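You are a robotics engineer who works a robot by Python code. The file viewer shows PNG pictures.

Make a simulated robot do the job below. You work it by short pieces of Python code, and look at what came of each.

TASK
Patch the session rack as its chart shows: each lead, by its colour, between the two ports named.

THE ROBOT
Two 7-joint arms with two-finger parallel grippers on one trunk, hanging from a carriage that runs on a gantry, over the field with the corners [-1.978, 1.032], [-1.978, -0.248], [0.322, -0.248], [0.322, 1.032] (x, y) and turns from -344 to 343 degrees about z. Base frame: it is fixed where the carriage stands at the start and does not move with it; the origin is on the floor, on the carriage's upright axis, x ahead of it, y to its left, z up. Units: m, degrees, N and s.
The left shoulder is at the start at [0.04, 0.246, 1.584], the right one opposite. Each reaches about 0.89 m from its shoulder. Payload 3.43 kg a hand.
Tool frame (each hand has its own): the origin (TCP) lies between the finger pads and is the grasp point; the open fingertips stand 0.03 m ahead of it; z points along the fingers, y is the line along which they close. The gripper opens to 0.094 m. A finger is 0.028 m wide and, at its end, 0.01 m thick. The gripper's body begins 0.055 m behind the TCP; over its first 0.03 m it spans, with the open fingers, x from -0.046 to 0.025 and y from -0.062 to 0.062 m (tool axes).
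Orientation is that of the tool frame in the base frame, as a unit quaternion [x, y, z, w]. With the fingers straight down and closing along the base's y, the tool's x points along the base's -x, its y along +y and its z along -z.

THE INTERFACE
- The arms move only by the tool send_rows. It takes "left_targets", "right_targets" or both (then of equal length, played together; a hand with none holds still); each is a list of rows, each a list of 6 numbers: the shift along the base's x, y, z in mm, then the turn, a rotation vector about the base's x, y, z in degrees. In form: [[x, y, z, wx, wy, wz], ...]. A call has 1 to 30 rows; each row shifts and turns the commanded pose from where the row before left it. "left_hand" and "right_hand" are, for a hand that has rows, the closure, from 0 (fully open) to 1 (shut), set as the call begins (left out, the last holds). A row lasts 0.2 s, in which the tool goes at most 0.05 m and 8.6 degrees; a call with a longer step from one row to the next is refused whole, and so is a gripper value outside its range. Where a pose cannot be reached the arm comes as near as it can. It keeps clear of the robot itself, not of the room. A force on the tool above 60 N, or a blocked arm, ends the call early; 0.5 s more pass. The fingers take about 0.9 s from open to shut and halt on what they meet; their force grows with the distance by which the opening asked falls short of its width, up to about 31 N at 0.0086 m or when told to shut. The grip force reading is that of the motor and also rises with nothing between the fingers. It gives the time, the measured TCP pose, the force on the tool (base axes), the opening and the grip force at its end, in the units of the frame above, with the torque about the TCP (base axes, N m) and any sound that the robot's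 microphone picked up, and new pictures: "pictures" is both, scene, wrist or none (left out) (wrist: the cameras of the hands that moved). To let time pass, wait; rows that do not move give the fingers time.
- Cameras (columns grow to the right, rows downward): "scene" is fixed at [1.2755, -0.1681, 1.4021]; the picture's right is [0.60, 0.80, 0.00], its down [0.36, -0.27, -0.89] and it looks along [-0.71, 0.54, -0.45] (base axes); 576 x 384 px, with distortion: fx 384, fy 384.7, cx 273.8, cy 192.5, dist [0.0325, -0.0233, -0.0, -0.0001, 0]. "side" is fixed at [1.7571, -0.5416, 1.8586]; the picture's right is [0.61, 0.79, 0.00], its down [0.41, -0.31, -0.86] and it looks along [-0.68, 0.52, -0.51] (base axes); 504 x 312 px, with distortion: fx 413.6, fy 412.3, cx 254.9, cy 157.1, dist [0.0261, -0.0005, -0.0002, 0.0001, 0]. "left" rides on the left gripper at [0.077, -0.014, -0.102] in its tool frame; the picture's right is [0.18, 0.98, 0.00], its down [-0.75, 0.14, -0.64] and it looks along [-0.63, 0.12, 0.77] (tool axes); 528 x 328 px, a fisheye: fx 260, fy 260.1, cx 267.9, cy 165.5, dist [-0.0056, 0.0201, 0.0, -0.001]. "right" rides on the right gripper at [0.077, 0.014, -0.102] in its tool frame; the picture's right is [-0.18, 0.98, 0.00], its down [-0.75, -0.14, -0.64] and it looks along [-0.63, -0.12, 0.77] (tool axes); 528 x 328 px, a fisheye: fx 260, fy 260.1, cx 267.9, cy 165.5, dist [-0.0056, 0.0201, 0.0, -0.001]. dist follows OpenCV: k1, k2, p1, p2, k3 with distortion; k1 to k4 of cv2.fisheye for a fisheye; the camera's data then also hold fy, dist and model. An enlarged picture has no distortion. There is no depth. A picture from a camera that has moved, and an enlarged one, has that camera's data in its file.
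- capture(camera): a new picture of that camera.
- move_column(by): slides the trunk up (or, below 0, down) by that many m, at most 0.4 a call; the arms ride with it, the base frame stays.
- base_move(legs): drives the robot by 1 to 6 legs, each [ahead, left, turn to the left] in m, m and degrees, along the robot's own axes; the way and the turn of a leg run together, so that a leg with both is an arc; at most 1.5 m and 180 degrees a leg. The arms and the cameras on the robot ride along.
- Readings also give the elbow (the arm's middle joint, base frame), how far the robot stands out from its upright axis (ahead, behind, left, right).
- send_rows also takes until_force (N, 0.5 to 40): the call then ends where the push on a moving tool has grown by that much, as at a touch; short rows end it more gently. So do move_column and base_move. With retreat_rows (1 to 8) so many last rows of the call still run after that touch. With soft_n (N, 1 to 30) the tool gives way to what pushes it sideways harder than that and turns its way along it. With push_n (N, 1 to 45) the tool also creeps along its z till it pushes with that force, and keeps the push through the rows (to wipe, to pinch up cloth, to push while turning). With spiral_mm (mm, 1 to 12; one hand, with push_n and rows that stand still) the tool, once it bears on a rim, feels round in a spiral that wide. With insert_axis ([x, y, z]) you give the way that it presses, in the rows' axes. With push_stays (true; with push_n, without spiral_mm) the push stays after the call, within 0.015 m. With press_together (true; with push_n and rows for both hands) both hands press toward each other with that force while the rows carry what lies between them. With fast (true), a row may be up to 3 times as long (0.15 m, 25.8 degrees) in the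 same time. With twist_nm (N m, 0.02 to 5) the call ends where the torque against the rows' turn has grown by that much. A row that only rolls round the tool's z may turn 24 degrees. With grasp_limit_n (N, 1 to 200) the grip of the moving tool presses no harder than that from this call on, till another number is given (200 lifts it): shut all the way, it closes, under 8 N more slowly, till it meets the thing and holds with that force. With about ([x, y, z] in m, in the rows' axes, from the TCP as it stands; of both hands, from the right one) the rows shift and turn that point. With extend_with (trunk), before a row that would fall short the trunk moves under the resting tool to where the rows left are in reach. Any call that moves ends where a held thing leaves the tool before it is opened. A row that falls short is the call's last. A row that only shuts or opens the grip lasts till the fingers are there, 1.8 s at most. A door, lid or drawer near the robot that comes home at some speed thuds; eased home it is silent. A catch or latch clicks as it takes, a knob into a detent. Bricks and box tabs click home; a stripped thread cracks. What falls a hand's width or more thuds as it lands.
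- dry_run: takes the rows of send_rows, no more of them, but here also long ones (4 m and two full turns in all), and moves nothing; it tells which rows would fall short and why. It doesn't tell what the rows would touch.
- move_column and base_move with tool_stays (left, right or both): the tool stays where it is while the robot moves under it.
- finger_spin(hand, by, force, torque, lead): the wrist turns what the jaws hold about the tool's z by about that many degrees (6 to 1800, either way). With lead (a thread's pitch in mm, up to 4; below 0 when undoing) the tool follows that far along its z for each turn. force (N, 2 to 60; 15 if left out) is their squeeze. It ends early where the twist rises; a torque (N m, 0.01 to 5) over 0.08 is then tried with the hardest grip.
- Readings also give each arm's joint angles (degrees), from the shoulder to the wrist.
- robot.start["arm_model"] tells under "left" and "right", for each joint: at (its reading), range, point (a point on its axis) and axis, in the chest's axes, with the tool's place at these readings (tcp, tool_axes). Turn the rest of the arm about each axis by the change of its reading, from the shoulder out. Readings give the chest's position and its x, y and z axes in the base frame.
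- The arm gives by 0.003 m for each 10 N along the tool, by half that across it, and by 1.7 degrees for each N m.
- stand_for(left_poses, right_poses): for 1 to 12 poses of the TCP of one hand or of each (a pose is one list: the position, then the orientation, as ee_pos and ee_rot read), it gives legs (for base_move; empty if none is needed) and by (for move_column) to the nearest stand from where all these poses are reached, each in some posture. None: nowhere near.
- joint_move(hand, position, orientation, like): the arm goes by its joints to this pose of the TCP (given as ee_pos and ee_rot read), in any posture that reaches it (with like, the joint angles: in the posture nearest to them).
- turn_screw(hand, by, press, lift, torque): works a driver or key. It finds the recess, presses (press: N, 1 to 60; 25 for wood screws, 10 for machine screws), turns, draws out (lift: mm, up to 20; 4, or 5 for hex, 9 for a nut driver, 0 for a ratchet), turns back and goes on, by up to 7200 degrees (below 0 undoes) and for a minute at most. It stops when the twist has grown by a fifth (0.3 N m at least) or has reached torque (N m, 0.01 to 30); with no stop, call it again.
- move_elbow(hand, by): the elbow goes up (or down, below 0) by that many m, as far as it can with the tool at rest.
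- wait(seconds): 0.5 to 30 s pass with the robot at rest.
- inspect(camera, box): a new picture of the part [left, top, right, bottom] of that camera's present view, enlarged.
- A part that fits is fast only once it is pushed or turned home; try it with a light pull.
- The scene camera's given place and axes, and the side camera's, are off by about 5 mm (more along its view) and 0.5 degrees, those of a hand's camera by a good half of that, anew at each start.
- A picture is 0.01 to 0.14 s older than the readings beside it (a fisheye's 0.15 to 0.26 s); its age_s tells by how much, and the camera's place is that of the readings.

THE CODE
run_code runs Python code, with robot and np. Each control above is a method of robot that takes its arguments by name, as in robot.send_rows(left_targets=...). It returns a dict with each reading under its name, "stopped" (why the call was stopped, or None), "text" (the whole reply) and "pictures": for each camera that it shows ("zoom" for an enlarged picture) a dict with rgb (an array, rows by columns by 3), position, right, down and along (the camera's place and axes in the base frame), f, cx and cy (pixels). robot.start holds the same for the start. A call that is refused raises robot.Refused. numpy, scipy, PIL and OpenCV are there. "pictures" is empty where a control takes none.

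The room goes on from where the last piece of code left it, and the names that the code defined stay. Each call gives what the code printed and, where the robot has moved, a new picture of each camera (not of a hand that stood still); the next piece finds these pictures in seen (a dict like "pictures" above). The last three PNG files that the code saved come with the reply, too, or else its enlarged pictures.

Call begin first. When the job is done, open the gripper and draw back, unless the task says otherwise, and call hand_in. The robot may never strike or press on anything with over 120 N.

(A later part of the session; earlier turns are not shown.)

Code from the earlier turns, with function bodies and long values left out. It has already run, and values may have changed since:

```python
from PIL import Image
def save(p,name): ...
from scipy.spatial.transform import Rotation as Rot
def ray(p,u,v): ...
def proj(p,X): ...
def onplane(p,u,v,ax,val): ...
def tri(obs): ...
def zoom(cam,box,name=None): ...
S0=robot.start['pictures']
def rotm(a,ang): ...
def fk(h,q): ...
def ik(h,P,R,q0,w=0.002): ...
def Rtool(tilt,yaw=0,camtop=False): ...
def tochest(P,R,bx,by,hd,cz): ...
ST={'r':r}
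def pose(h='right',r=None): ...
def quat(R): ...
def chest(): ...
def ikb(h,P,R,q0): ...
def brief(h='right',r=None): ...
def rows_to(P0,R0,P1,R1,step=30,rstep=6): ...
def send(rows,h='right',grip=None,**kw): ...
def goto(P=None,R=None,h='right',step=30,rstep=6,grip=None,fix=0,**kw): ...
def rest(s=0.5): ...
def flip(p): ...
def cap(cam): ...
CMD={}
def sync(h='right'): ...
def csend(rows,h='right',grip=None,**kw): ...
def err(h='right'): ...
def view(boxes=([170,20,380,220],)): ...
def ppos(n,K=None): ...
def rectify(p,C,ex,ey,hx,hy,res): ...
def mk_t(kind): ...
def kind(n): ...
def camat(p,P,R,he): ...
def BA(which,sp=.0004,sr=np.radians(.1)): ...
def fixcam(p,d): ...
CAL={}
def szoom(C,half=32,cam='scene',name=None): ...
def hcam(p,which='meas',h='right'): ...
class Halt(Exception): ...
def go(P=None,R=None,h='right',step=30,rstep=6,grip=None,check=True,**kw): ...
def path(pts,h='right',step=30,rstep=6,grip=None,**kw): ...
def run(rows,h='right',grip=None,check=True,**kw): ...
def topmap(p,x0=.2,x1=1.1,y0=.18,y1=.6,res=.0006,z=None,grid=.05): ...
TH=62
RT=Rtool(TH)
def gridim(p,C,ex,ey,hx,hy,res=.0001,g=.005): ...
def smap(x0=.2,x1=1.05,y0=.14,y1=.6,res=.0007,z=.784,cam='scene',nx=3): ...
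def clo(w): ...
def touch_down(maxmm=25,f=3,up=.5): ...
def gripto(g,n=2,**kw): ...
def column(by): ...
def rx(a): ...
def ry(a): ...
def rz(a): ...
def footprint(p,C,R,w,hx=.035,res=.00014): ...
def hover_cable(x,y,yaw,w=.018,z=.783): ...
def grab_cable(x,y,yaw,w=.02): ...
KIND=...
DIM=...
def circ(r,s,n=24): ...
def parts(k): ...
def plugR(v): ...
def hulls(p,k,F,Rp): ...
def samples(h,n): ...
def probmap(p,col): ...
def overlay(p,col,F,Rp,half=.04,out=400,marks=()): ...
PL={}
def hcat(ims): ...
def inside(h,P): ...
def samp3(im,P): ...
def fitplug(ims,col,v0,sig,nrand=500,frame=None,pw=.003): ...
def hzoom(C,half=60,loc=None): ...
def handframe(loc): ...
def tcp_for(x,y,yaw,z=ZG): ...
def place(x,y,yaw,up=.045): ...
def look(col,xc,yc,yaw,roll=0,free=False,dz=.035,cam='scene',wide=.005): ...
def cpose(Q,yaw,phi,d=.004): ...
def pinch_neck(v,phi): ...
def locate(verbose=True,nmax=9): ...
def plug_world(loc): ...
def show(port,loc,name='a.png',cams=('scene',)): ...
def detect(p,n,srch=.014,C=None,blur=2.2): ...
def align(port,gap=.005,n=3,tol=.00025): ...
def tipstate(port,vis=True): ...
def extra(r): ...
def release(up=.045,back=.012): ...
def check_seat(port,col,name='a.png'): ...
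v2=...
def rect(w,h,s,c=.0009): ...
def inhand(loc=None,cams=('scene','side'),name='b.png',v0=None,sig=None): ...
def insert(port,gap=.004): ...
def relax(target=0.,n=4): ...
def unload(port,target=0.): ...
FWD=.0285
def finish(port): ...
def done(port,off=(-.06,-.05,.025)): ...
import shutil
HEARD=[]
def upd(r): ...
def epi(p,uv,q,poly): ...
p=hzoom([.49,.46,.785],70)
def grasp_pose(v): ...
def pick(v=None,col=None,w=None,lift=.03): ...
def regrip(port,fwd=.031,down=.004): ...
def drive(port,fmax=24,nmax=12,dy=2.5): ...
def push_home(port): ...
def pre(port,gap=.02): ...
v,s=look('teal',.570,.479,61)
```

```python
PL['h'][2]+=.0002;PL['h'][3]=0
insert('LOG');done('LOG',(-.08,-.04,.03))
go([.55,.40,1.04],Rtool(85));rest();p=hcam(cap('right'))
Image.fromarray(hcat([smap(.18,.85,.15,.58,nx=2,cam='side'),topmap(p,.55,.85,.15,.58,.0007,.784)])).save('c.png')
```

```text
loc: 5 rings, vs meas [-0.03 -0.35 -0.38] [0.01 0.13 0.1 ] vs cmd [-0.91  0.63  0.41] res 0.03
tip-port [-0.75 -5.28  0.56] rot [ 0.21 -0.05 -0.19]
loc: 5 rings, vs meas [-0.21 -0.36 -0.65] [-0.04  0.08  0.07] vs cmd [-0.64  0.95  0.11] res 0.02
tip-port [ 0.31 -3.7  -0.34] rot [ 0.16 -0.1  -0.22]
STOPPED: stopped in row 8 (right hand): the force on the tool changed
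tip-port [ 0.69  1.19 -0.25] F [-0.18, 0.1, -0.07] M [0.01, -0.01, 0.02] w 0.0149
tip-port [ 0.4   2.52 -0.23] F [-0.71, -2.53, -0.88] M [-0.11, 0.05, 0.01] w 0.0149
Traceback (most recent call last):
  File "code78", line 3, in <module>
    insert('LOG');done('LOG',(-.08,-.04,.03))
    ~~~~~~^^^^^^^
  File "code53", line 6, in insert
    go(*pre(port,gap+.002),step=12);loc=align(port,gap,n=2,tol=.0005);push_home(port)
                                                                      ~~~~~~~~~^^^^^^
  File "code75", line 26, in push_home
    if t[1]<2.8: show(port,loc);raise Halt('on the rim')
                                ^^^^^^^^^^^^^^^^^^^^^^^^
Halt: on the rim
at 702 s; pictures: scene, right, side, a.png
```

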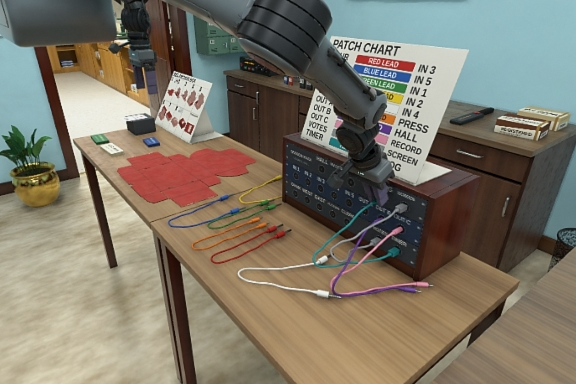

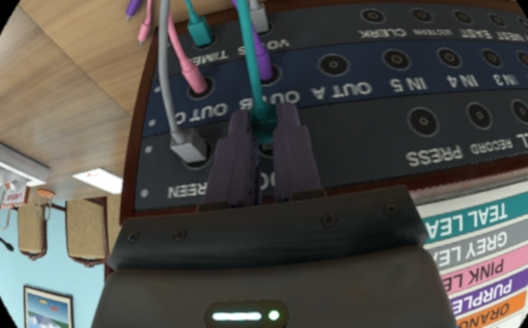

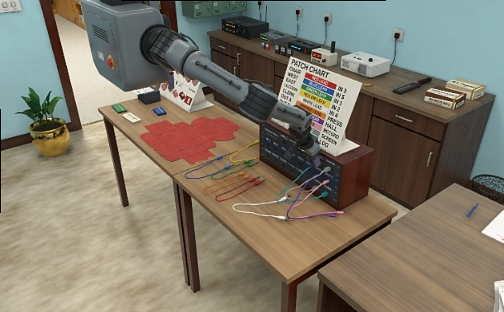

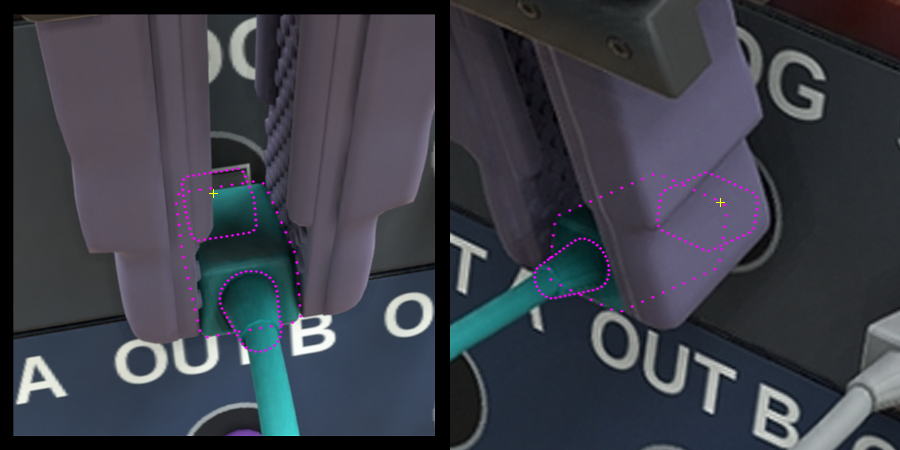

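```python
def push_home(port,first=True):
    k=KIND[PL['col']];pin=DIM[k]['pin']*1000
    if first: r=csend([[0,1,.05,0,0,0]]*9,until_force=4.5)
    loc,t=tipstate(port)
    for i in range(3):
        if t[1]>3 or ST['r']['right_mean force'][1]<-5.5:break
        r=csend([[0,1,.25,0,0,0]]*3,until_force=4);loc,t=tipstate(port)
    if t[1]<3: show(port,loc);raise Halt('on the rim')
    for i in range(8):
        if t[1]>pin-(6.3 if k!='usb' else 5) or ST['r']['right_mean force'][1]<-6.5:break
        d=min(pin-4-t[1],7);dz=np.clip(-t[2]*.9,-2,2);dx=np.clip(-(t[0]-.2)*.6,-1,1);n=int(np.ceil(d/1.5))
        csend([[float(dx/n),float(d/n),float(dz/n),0,0,0]]*n,until_force=5);loc,t=tipstate(port)
    if k!='usb' or PL['h'][1]<.0283: regrip(port,.0305,.004 if k!='usb' else .002)
    finish(port)
push_home('LOG',False);done('LOG',(-.08,-.04,.03))
go([.55,.40,1.04],Rtool(85));rest();p=hcam(cap('right'))
Image.fromarray(hcat([smap(.18,.85,.15,.58,nx=2,cam='side'),topmap(p,.55,.85,.15,.58,.0007,.784)])).save('c.png')
```

```text
tip-port [ 0.38  2.57 -0.21] F [-0.35, -2.52, -0.95] M [-0.04, -0.02, 0.04] w 0.0149
tip-port [ 0.23  3.86 -0.1 ] F [-0.31, -4.27, -0.2] M [-0.07, 0.01, -0.01] w 0.0149
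tip-port [ 0.18  7.14 -0.25] F [-0.39, -6.78, 1.54] M [-0.14, 0.0, 0.04] w 0.0149
tip-port [ 0.18  7.14 -0.25] F [-0.6, -6.8, 1.16] M [-0.15, 0.02, 0.03] w 0.0149
tip-port [ 0.29  7.78 -0.3 ] F [-0.56, -8.97, 0.61] M [-0.21, 0.03, 0.01] w 0.0149
tip-port [ 0.29  8.3  -0.18] F [-1.06, -11.13, 0.45] M [-0.29, 0.05, 0.05] w 0.0149
HEARD snap
tip-port [ 0.29 11.19 -0.26] F [-0.72, -9.0, -2.89] M [-0.31, 0.01, 0.03] w 0.0149
snap True depth 11.2 of 12
unloaded [-0.2, 4.12, -0.31]
tip-port [ 0.25 11.41 -0.25] F [-0.64, 4.42, -0.37] M [0.1, 0.02, 0.02] w 0.0149
unloaded [0.11, 0.02, 0.1]
LOG teal front face - port [ 0.32 -1.23 -0.22] [-0.   0.2  0. ] score 2.95
at 721 s; pictures: scene, right, side, a.png, c.png
```

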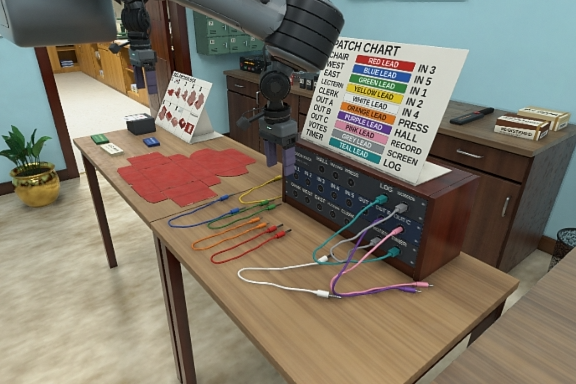

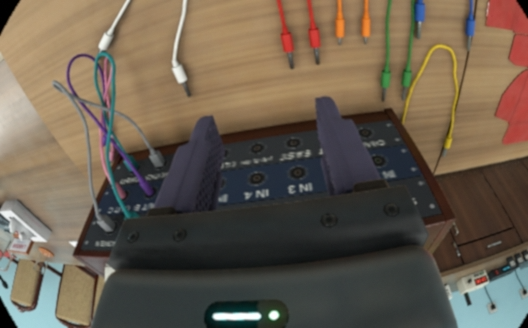

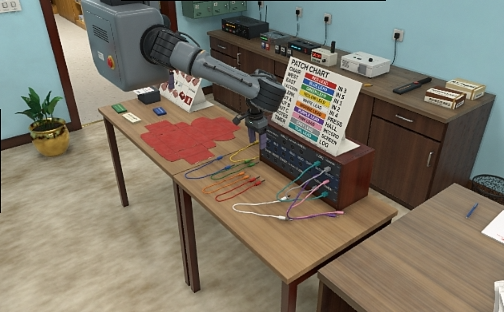

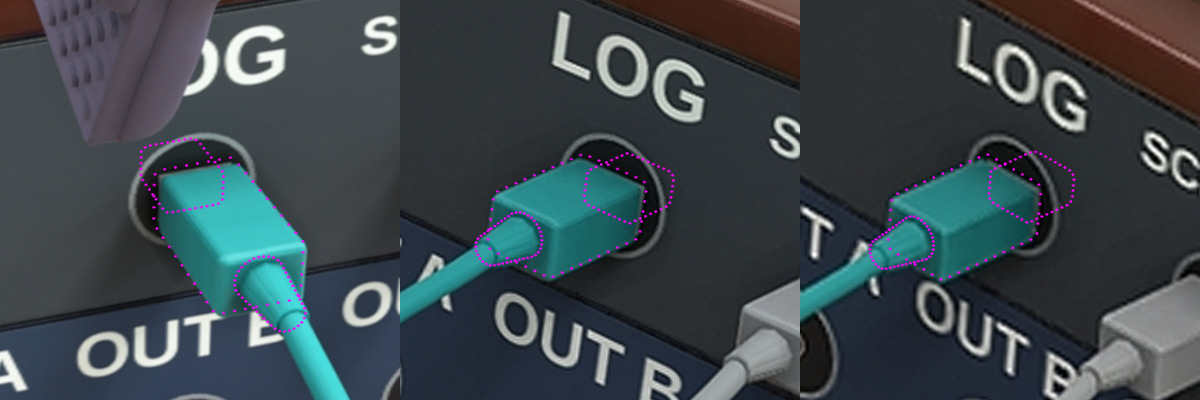

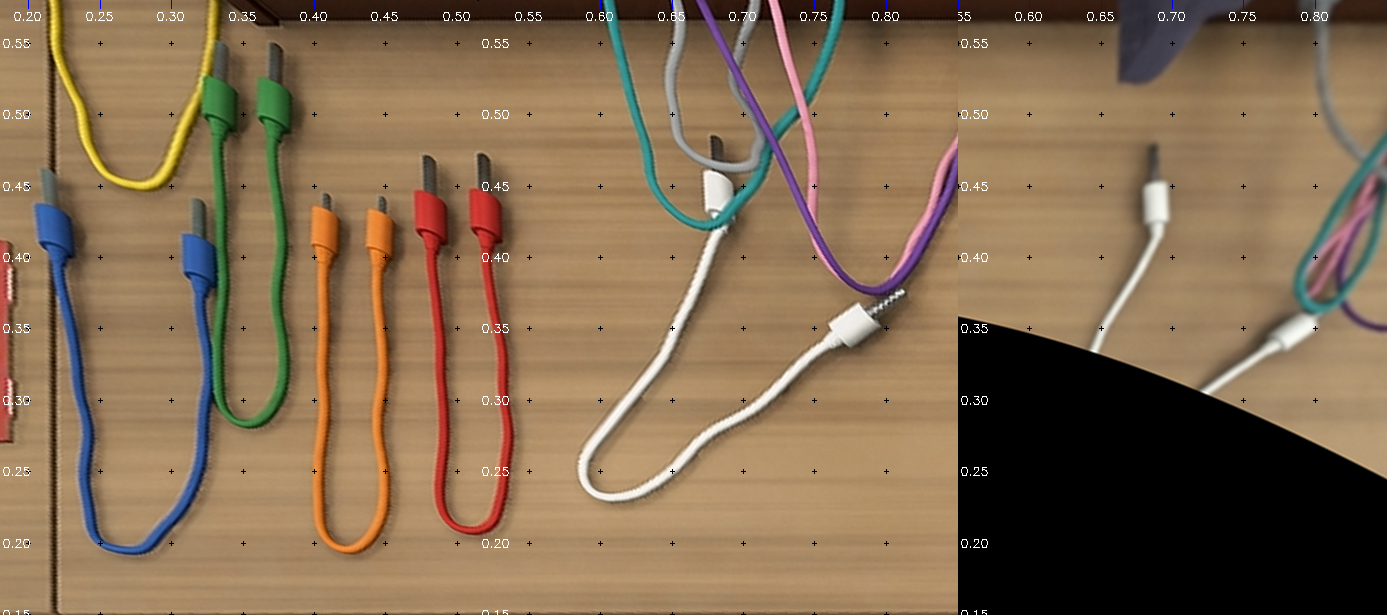

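```python
def drive(port,fmax=24,nmax=14,dy=2.5,snapped=False):
    n0=len(HEARD);loc,t=tipstate(port)
    for i in range(nmax):
        F=ST['r']['right_mean force'];t0=t
        dz=np.clip(-(t[2]+.2)*.8+np.sign(F[2])*max(0,abs(F[2])-2.5)*.3,-2,2.2)+.36*dy*(F[1]<-3 or i==0);dx=np.clip(-(t[0]-.2)*.5+F[0]*.1,-1,1)
        r=csend([[float(dx/2),dy/2,float(dz/2),0,0,0]]*2,until_force=10);loc,t=tipstate(port);Fy=ST['r']['right_mean force'][1]
        snap=snapped or any('snap' in str(x[1]) for x in HEARD[n0:])
        if (snap and Fy<-12.5 and t[1]-t0[1]<.35) or Fy<-fmax:break
    return snap,loc,t
def repush(port,col,short=0.):
    PL['col']=col;k=KIND[col];PL['gw']=DIM[k]['w']-.0012;h=np.array([0,.0305,-.0327+DIM[k]['h']/2+.002,0,0,0]);PL['h']=h
    Fw=ppos(port)+[.0002,-short,-.0002];P=Fw-h[:3]
    go(P+[0,-.02,.05],RT,grip=clo(PL['gw']+.012));go(P+[0,-.003,.015],RT,step=10)
    rest();loc=locate(False,5);go(CMD['right'][0]+P-loc[0],step=5,until_force=4);rest();loc=locate(False,5);print((P-loc[0])*1000)
    gripto(1,5);rest();loc=locate(False,5);fo,fR=handframe(loc);PL['h']=np.r_[fR.T@(Fw-fo),0,0,0];print(PL['h'][:3]*1000,ST['r']['right_gripper_width'])
    if abs(ST['r']['right_gripper_width']-PL['gw'])>.0015: raise Halt('regrip width')
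    drive(port,snapped=True);unload(port)
go([.72,.44,1.06],RT);repush('LOG','teal',.0012);done('LOG',(-.08,-.04,.03))
```

```text
[-0.0289 -0.5227  0.1305]
[ -0.0379  30.1062 -24.0147] 0.0146
tip-port [ 0.17 10.81 -0.27] F [0.1, -0.05, 0.09] M [0.01, -0.01, -0.03] w 0.0146
tip-port [ 0.19 10.66 -0.21] F [-0.33, -3.32, 0.09] M [-0.06, 0.05, -0.01] w 0.0146
tip-port [ 0.32 10.7  -0.37] F [0.32, -7.33, 0.32] M [-0.18, 0.02, 0.0] w 0.0146
tip-port [ 0.28 10.9  -0.33] F [-0.22, -8.93, 0.85] M [-0.16, -0.03, 0.03] w 0.0146
tip-port [ 0.25 12.04 -0.27] F [-1.03, -11.1, 0.49] M [-0.26, 0.0, 0.03] w 0.0146
tip-port [ 0.25 12.21 -0.41] F [-0.77, -14.09, 0.01] M [-0.27, 0.03, 0.06] w 0.0146
unloaded [0.42, -0.16, 0.23]
LOG teal front face - port [ 0.42  0.1  -0.01] [0.1 0.6 0. ] score 2.88
at 745 s; pictures: scene, right, side, a.png
```

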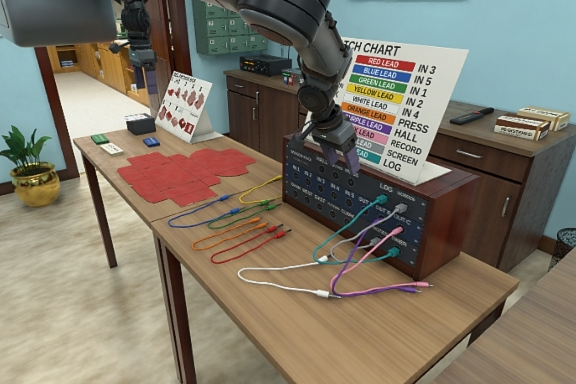

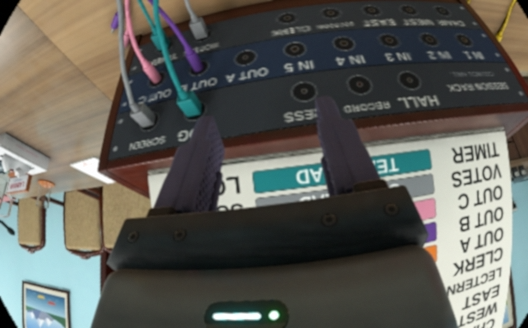

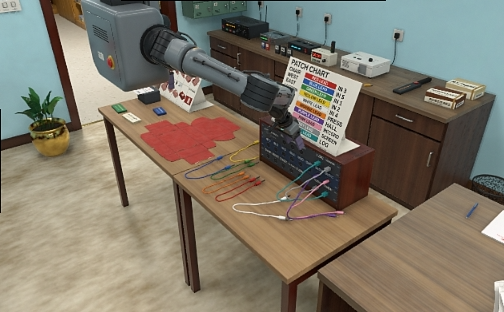

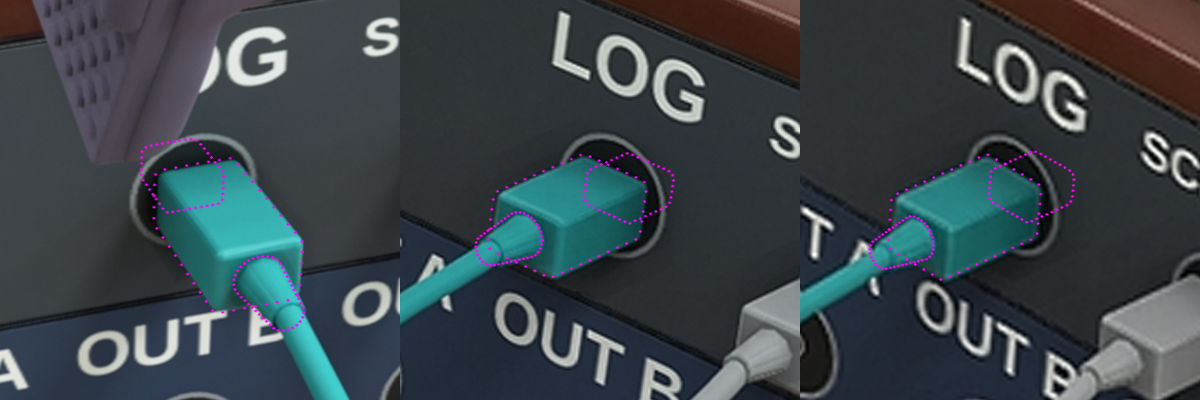

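```python
go([.55,.36,1.04],Rtool(80,50));column(-.03);go([.45,.24,.92],Rtool(90,88));hover_cable(.426,.196,90,w=.028)
```

```text
t 751.2 pos [0.4239, 0.1948, 0.8593] F [0.0, 0.0, -0.3] M [-0.01, 0.01, 0.02] w 0.0499 gf 0.1 q [42.6, 31.1, -105.6, 107.3, -58.7, -49.7, 68.0] elb [0.7025, 0.2469, 1.2202]
at 751 s; pictures: scene, right, left, side, a.png
```

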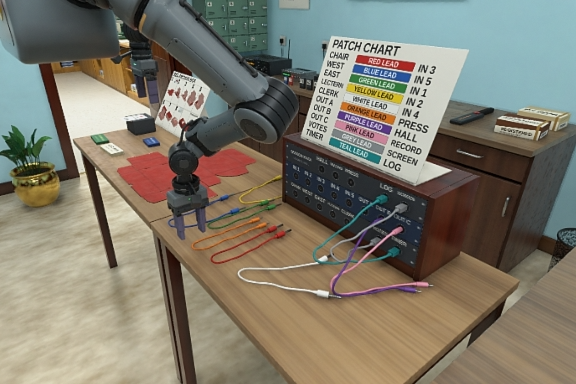

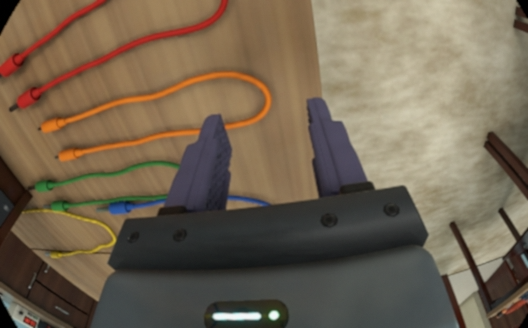

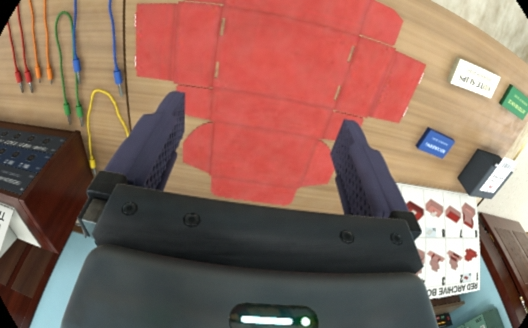

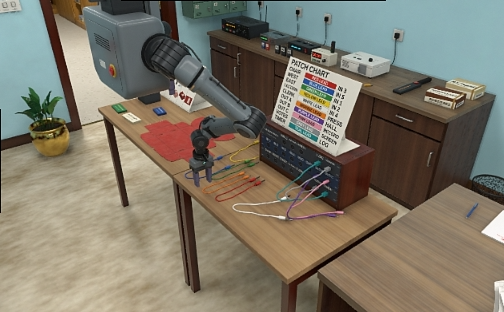

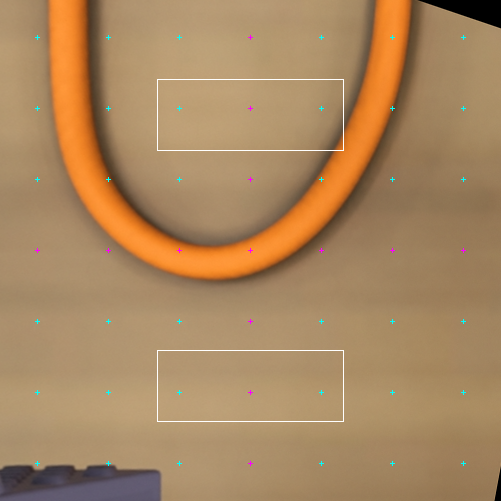

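```python
R=grab_cable(.422,.198,90,w=.030)
path([([.423,.215,.87],R),([.43,.29,.96],R)],step=12);column(.17);go([.45,.30,1.13],R,step=12);brief()
path([([.62,.28,1.13],R),([.88,.27,1.13],Rtool(90,80))],step=18);upd(robot.move_column(by=-.19,tool_stays='right'));sync()
RV=Rtool(90,70);go([.955,.41,1.115],RV,step=12);rest(1.5)
a=szoom([.955,.41,.88],45,'side')
path([([.955,.41,1.075],RV),([.955,.35,1.02],RV),([.955,.27,.92],RV),([.955,.215,.845],Rtool(90,80)),([.955,.195,.817],Rtool(90,85))],step=12);brief()
gripto(clo(.016),4);go([.955,.195,.87]);go([.86,.22,.97],Rtool(85,60));go([.68,.33,.99],Rtool(70,10),grip=clo(.06));column(.06)
Image.fromarray(hcat([a['rgb'],smap(.55,1.05,.15,.6,nx=1,cam='side')])).save('a.png')
```

```text
STOPPED: stopped in row 8 (right hand): the force on the tool changed
touch 0.8099
t 758.3 pos [0.4211, 0.1978, 0.8099] F [0.2, -0.3, -0.2] M [0.0, -0.01, -0.03] w 0.0044 gf 14.4 q [40.8, 28.3, -109.3, 97.9, -47.5, -47.2, 58.8] elb [0.6901, 0.2421, 1.2037]
t 765.6 pos [0.4501, 0.3007, 1.1309] F [0.4, -0.8, -0.3] M [-0.02, 0.03, 0.0] w 0.0043 gf 14.7 q [62.2, 35.7, -103.3, 115.5, -71.7, -33.3, 77.4] elb [0.7272, 0.3008, 1.4775]
t 787.6 pos [0.9536, 0.1947, 0.8176] F [0.3, 0.1, 0.2] M [-0.01, 0.04, -0.01] w 0.0044 gf 14.3 q [34.6, 77.7, -105.8, 71.5, -19.1, 7.6, 6.5] elb [0.8821, 0.0962, 1.3476]
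at 796 s; pictures: scene, right, left, side, a.png
```

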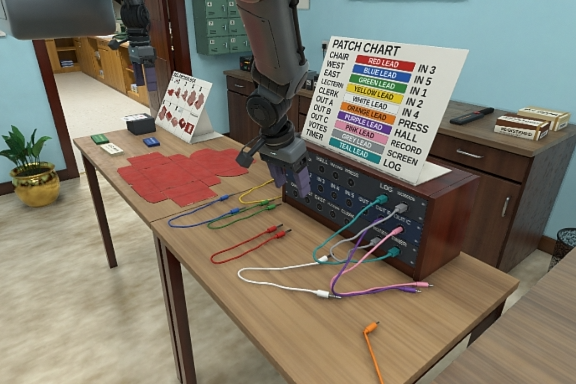

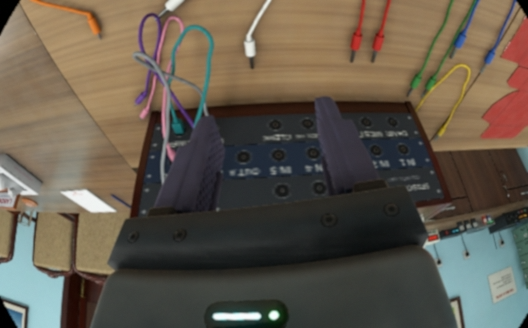

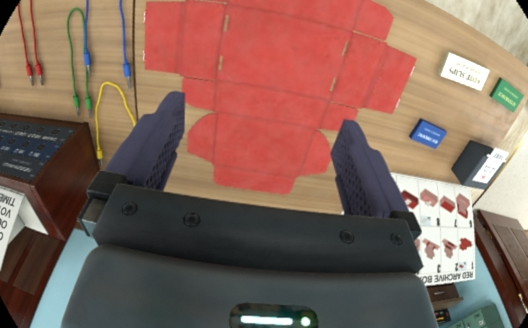

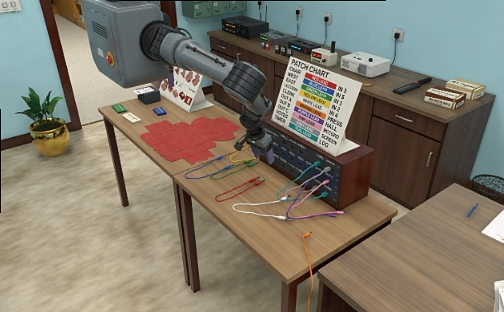

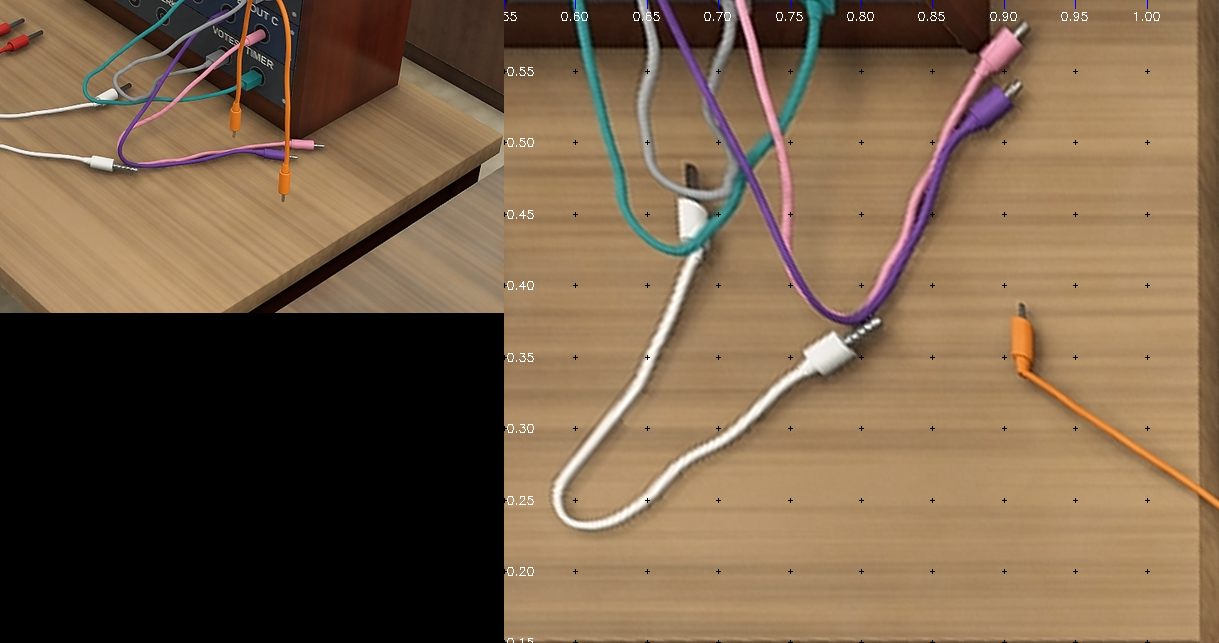

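```python
a=szoom([.98,.30,.72],55,'side');p1=szoom([.913,.36,.786],26,'side')
v1,s=fitplug([p1],'orange',[.915,.368,.786,2,0,0],[.004,.004,0,6,0,0],300);print(v1,s)
rest(.5);p2=szoom([.913,.36,.786],26,'side');v2,s=fitplug([p2],'orange',v1,[.004,.004,0,6,0,0],300);print(v2,s,ST['r']['clock'])
Image.fromarray(hcat([a['rgb'],overlay(p2,'orange',v2[:3],plugR(v2))])).save('a.png')
```

```text
Traceback (most recent call last):
  File "code83", line 2, in <module>
    a=szoom([.98,.30,.72],55,'side');p1=szoom([.913,.36,.786],26,'side')
  File "code12", line 12, in szoom
    uv=proj(fixcam(S0[cam],CAL[cam]),C);p=zoom(cam,[uv[0]-half*1.5,uv[1]-half,uv[0]+half*1.5,uv[1]+half]);p=fixcam(p,CAL[cam])
                                          ~~~~^^^^^^^^^^^^^^^^^^^^^^^^^^^^^^^^^^^^^^^^^^^^^^^^^^^^^^^^^^^
  File "code2", line 41, in zoom
    p=robot.inspect(camera=cam,box=[int(round(b)) for b in box])['pictures']['zoom']
      ~~~~~~~~~~~~~^^^^^^^^^^^^^^^^^^^^^^^^^^^^^^^^^^^^^^^^^^^^^
Refused: 319 is not a number from 0 to 312
at 796 s; pictures: none, as the robot has not moved
```

```python
def szoom(C,half=32,cam='scene',name=None):
    uv=proj(fixcam(S0[cam],CAL[cam]),C);H,W=S0[cam]['rgb'].shape[:2];u=np.clip(uv[0],half*1.5,W-half*1.5);v=np.clip(uv[1],half,H-half)
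    p=fixcam(zoom(cam,[u-half*1.5,v-half,u+half*1.5,v+half]),CAL[cam])
    if name:save(p,name)
    return p
a=szoom([.98,.30,.72],55,'side');p1=szoom([.913,.36,.786],26,'side')
v1,s=fitplug([p1],'orange',[.915,.368,.786,2,0,0],[.004,.004,0,6,0,0],300);print(v1,s)
rest(.5);p2=szoom([.913,.36,.786],26,'side');v2,s=fitplug([p2],'orange',v1,[.004,.004,0,6,0,0],300);print(v2,s,ST['r']['clock'])
Image.fromarray(hcat([a['rgb'],overlay(p2,'orange',v2[:3],plugR(v2))])).save('a.png')
```

```text
[0.9151 0.3715 0.786  0.8579 0.     0.    ] 0.8053159147449518
[0.9151 0.3715 0.786  0.8639 0.     0.    ] 0.8071544670794926 798.9
at 799 s; pictures: scene, side, a.png
```

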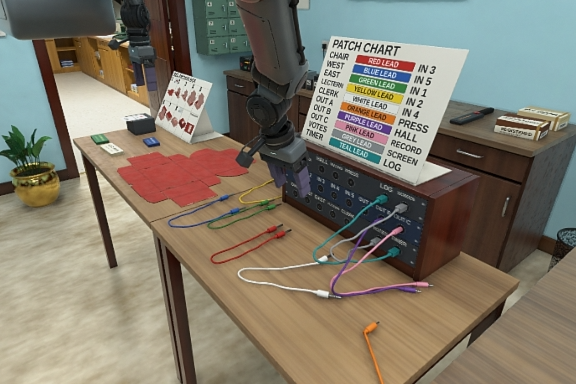

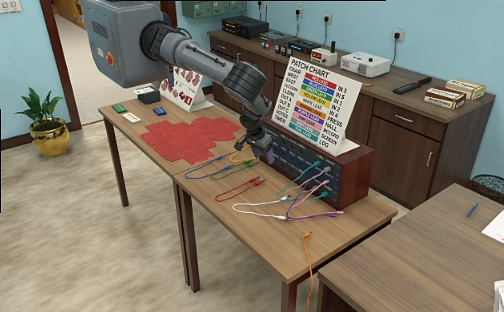

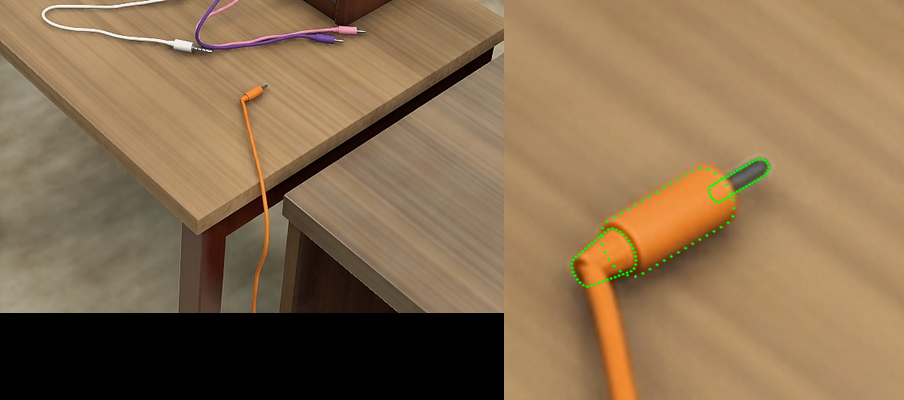

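```python
path([([.80,.30,1.03],RT),([.91,.32,1.0],RT)]);column(-.06)
v,s=look('orange',.915,.3585,1,cam='side',wide=.003)
if s>1.4 and np.linalg.norm(v[:2]-v2[:2])<.004:
    P,R=grasp_pose(v);go(P+[0,0,.03],R,grip=clo(.028),grasp_limit_n=200);gripto(None,2);go(P+[0,0,.0012],R,step=6,until_force=3);gripto(1,5);brief();PL['gw']=ST['r']['right_gripper_width']
```

```text
orange front [0.9153 0.3728 0.7866 0.3052 0.2543 0.    ] score 1.84 err [-1.3 -0.7  1.4] q [40.0, 77.3, -108.3, 77.0, 5.9, 0.7, 94.0]
t 809.2 pos [0.9155, 0.3436, 0.8137] F [0.2, -0.1, 0.3] M [0.0, 0.0, 0.03] w 0.0104 gf 31.1 q [38.1, 70.7, -111.3, 68.6, 10.0, 2.1, 97.8] elb [0.8659, 0.1244, 1.3155]
at 809 s; pictures: scene, right, left, side, a.png
```

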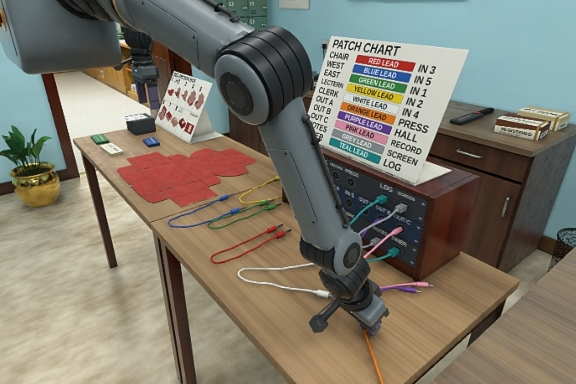

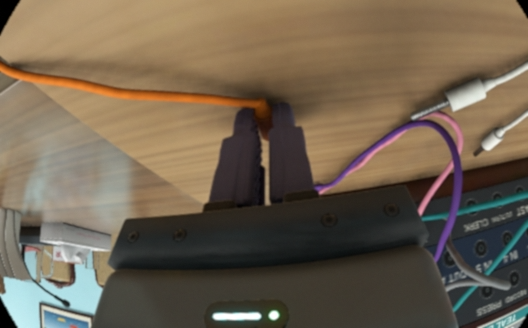

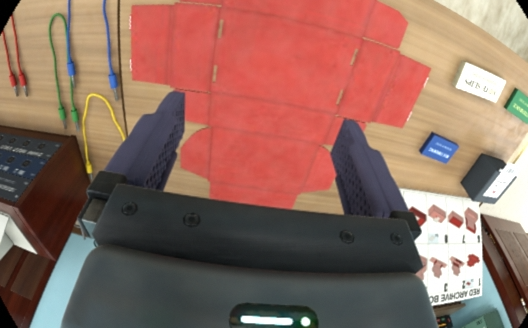

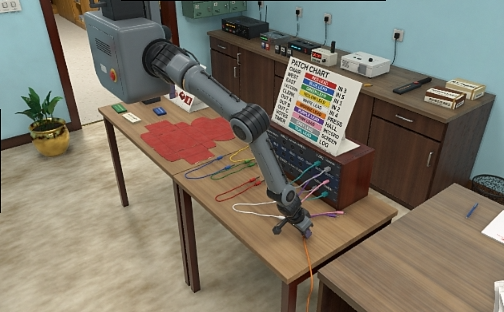

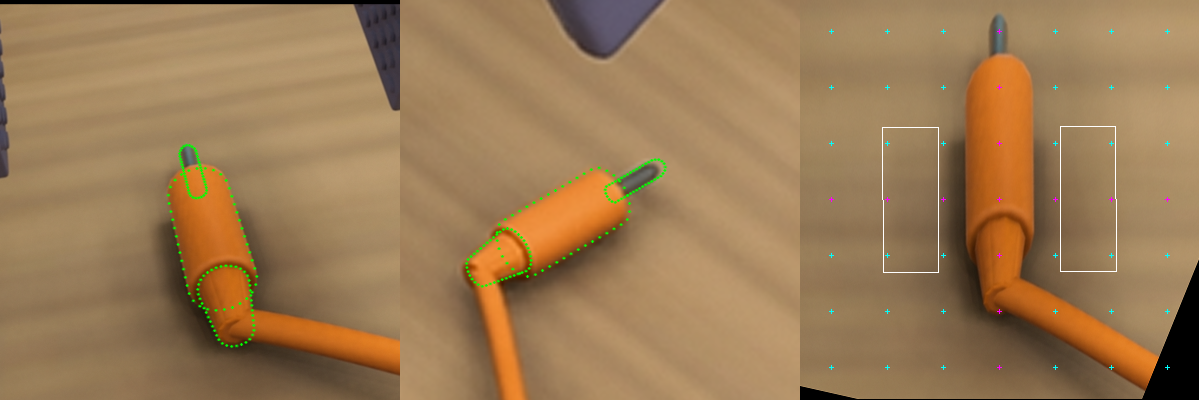

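```python
r=path([([.94,.33,.88],RT),([1.04,.30,1.05],RT)],step=15);brief();a=szoom([1.02,.28,.80],60,'side')
print(ST['r']['trunk travel left (down, up)']);up=ST['r']['trunk travel left (down, up)'][1]-.005
upd(robot.move_column(by=up,until_force=4));sync();go([1.04,.30,1.345],RT,step=10);rest(1);brief();b=szoom([1.02,.28,.9],60,'side')
Image.fromarray(hcat([a['rgb'],b['rgb']])).save('a.png')
```

```text
t 813.6 pos [1.0377, 0.3001, 1.0499] F [-0.7, -0.2, 0.3] M [-0.02, -0.01, 0.01] w 0.0104 gf 30.9 q [48.4, 106.0, -94.1, 86.5, -17.2, 18.1, 84.0] elb [0.8939, -0.0008, 1.4706]
[-0.585, 0.196]
t 830.2 pos [1.0389, 0.3001, 1.3451] F [0.8, 0.1, 0.1] M [0.0, -0.04, -0.03] w 0.0104 gf 31.4 q [51.4, 115.1, -81.7, 92.4, -33.2, 20.8, 81.3] elb [0.8781, -0.0403, 1.6992]
at 830 s; pictures: scene, right, left, side, a.png
```

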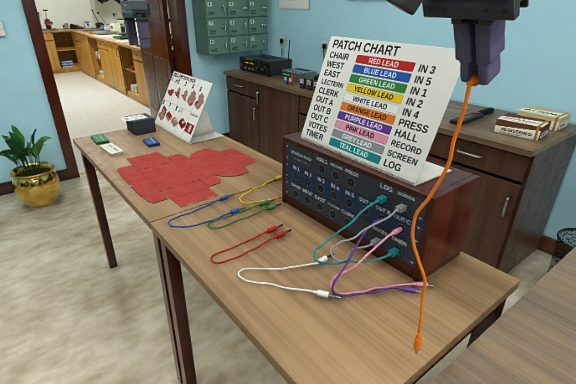

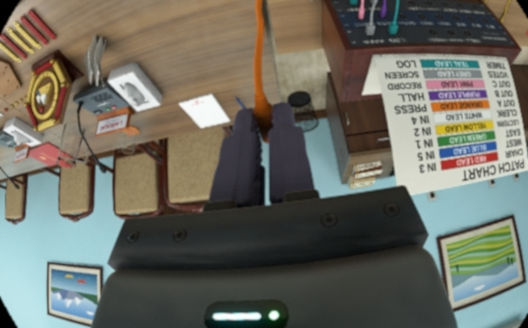

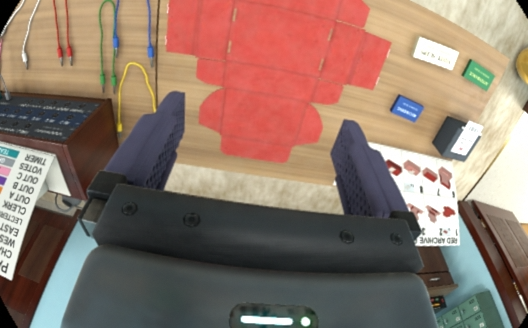

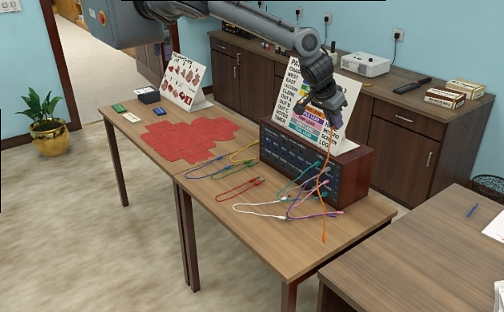

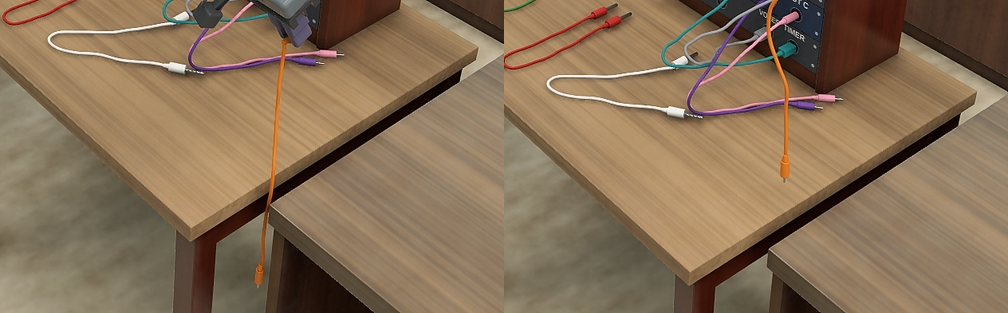

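```python
go([.89,.42,1.345],RT,step=10);rest(2);column(-.05);go([.89,.36,1.25],RT,step=10);column(-.06);go([.89,.27,1.12],RT,step=10);column(-.08)
go([.90,.23,1.0],RT,step=10);a=szoom([.9,.30,.82],45,'side');path([([.925,.28,.91],RT),([.935,.36,.85],RT),tcp_for(.937,.41,0,.83)],step=10);rest(1);b=szoom([.9,.30,.82],45,'side');brief()
Image.fromarray(hcat([a['rgb'],b['rgb']])).save('a.png')
```

```text
t 856.3 pos [0.9372, 0.3827, 0.828] F [0.7, -0.4, 0.3] M [0.0, 0.01, 0.0] w 0.0104 gf 31.2 q [41.4, 68.9, -109.1, 62.6, 4.3, 6.3, 97.9] elb [0.8636, 0.1377, 1.3122]
at 857 s; pictures: scene, right, left, side, a.png
```

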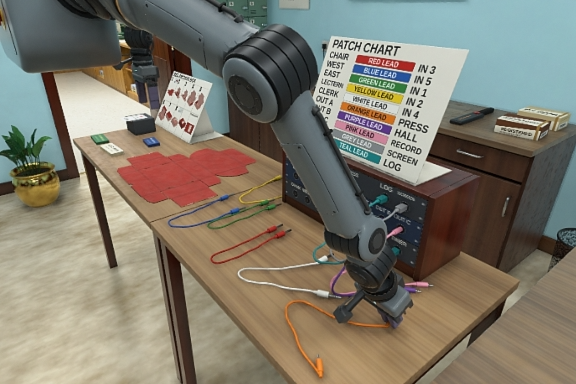

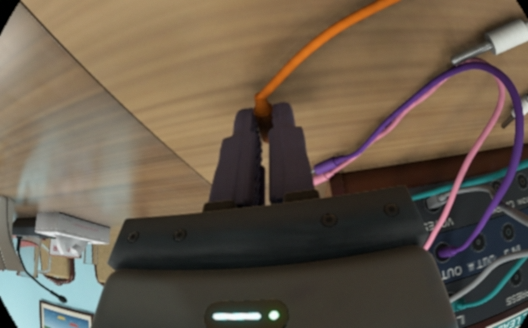

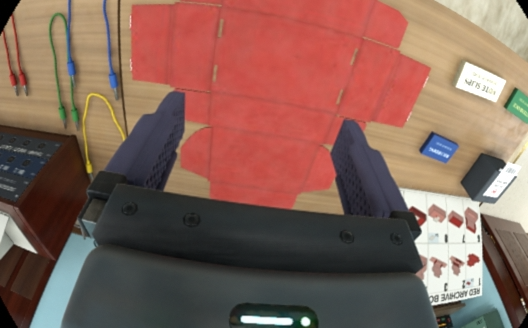

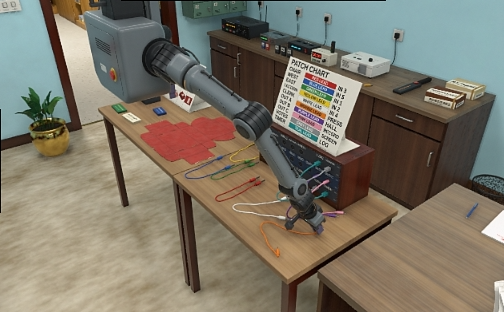

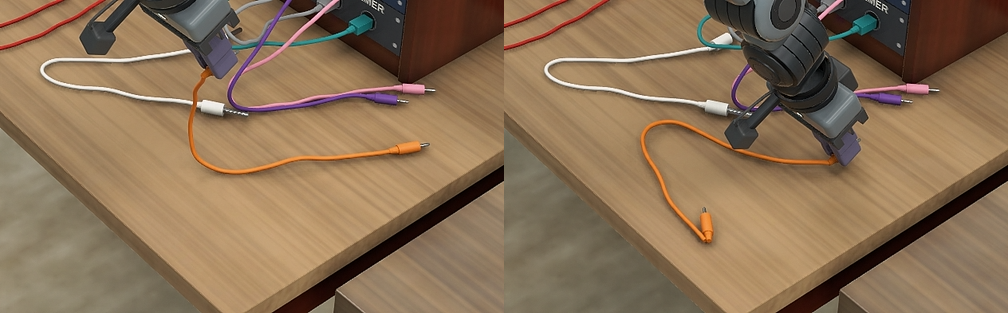

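```python
Image.fromarray(smap(.65,1.06,.12,.5,nx=1,cam='side')).save('a.png')
```

```text
at 857 s; pictures: a.png
```

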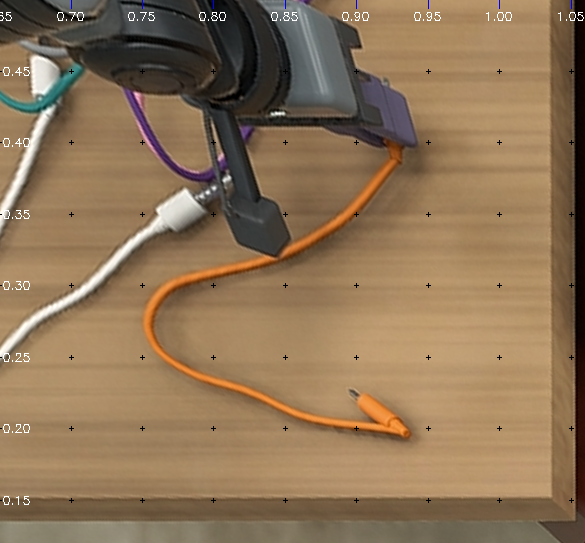

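```python
go(*tcp_for(.945,.475,-10,.83),step=6);place(.945,.475,-10,up=.06);rest(1)
go([.93,.38,1.0],RT);Image.fromarray(smap(.65,1.06,.12,.6,nx=1,cam='side')).save('a.png')
```

```text
STOPPED: stopped in row 5 (right hand): the force on the tool changed
touch 0.8157
at 867 s; pictures: scene, right, side, a.png
```

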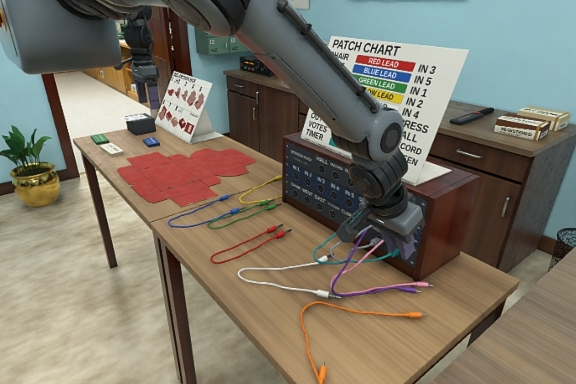

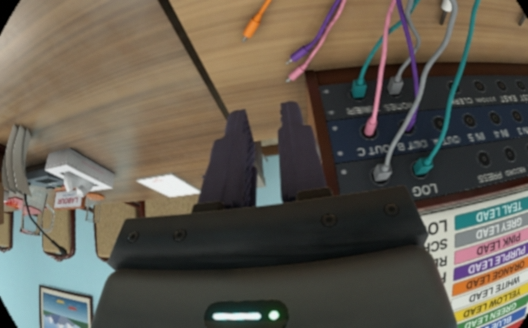

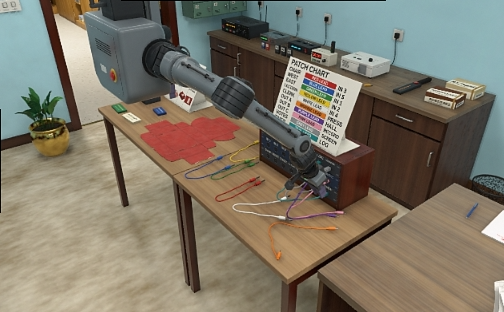

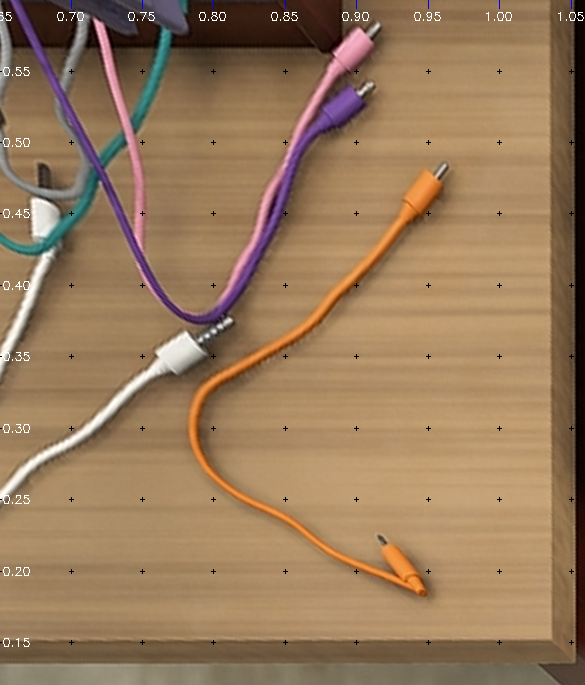

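```python
def profile(x,y,z,yaw=-20):
    go(*tcp_for(x,y,yaw,z),step=12);rest();k=KIND[PL['col']]
    v=inhand(v0=[0,FWD,-.0327+DIM[k]['h']/2,0,0,0],sig=[.0002,.0015,.0007,.2,2,0]);PL['h'][0]=.0001;PL['h'][3]=0;PL['h'][2]+=.0002
path([([.90,.33,1.06],RT),([.66,.36,1.05],RT)]);column(.04)
v,s=look('white',.687,.437,3,cam='scene')
if s>1.5:
    pick();profile(.645,.485,.865,-8);shutil.copy('b.png','c.png')
```

```text
white front [0.6873 0.4499 0.7886 2.4426 0.0696 0.    ] score 2.35 err [-0.8 -0.2  0.7] q [45.4, 57.6, -108.0, 85.9, -2.0, -25.4, 98.5]
STOPPED: stopped in row 8 (right hand): the force on the tool changed
touch 0.8132
t 881.0 pos [0.6862, 0.4222, 0.813] F [-0.7, 0.4, 0.8] M [0.0, 0.0, -0.01] w 0.0136 gf 30.8 q [43.0, 52.6, -109.4, 78.1, 0.8, -23.1, 99.8] elb [0.8034, 0.1968, 1.296]
loc: 5 rings, vs meas [-1.28 -0.59  0.53] [ 0.07 -0.    0.11] vs cmd [-0.81  0.83 -0.77] res 0.02
in hand [  0.16  29.26 -25.57] [-0.   0.4  0. ] score 1.20
at 884 s; pictures: scene, right, left, side, a.png, b.png, c.png
```

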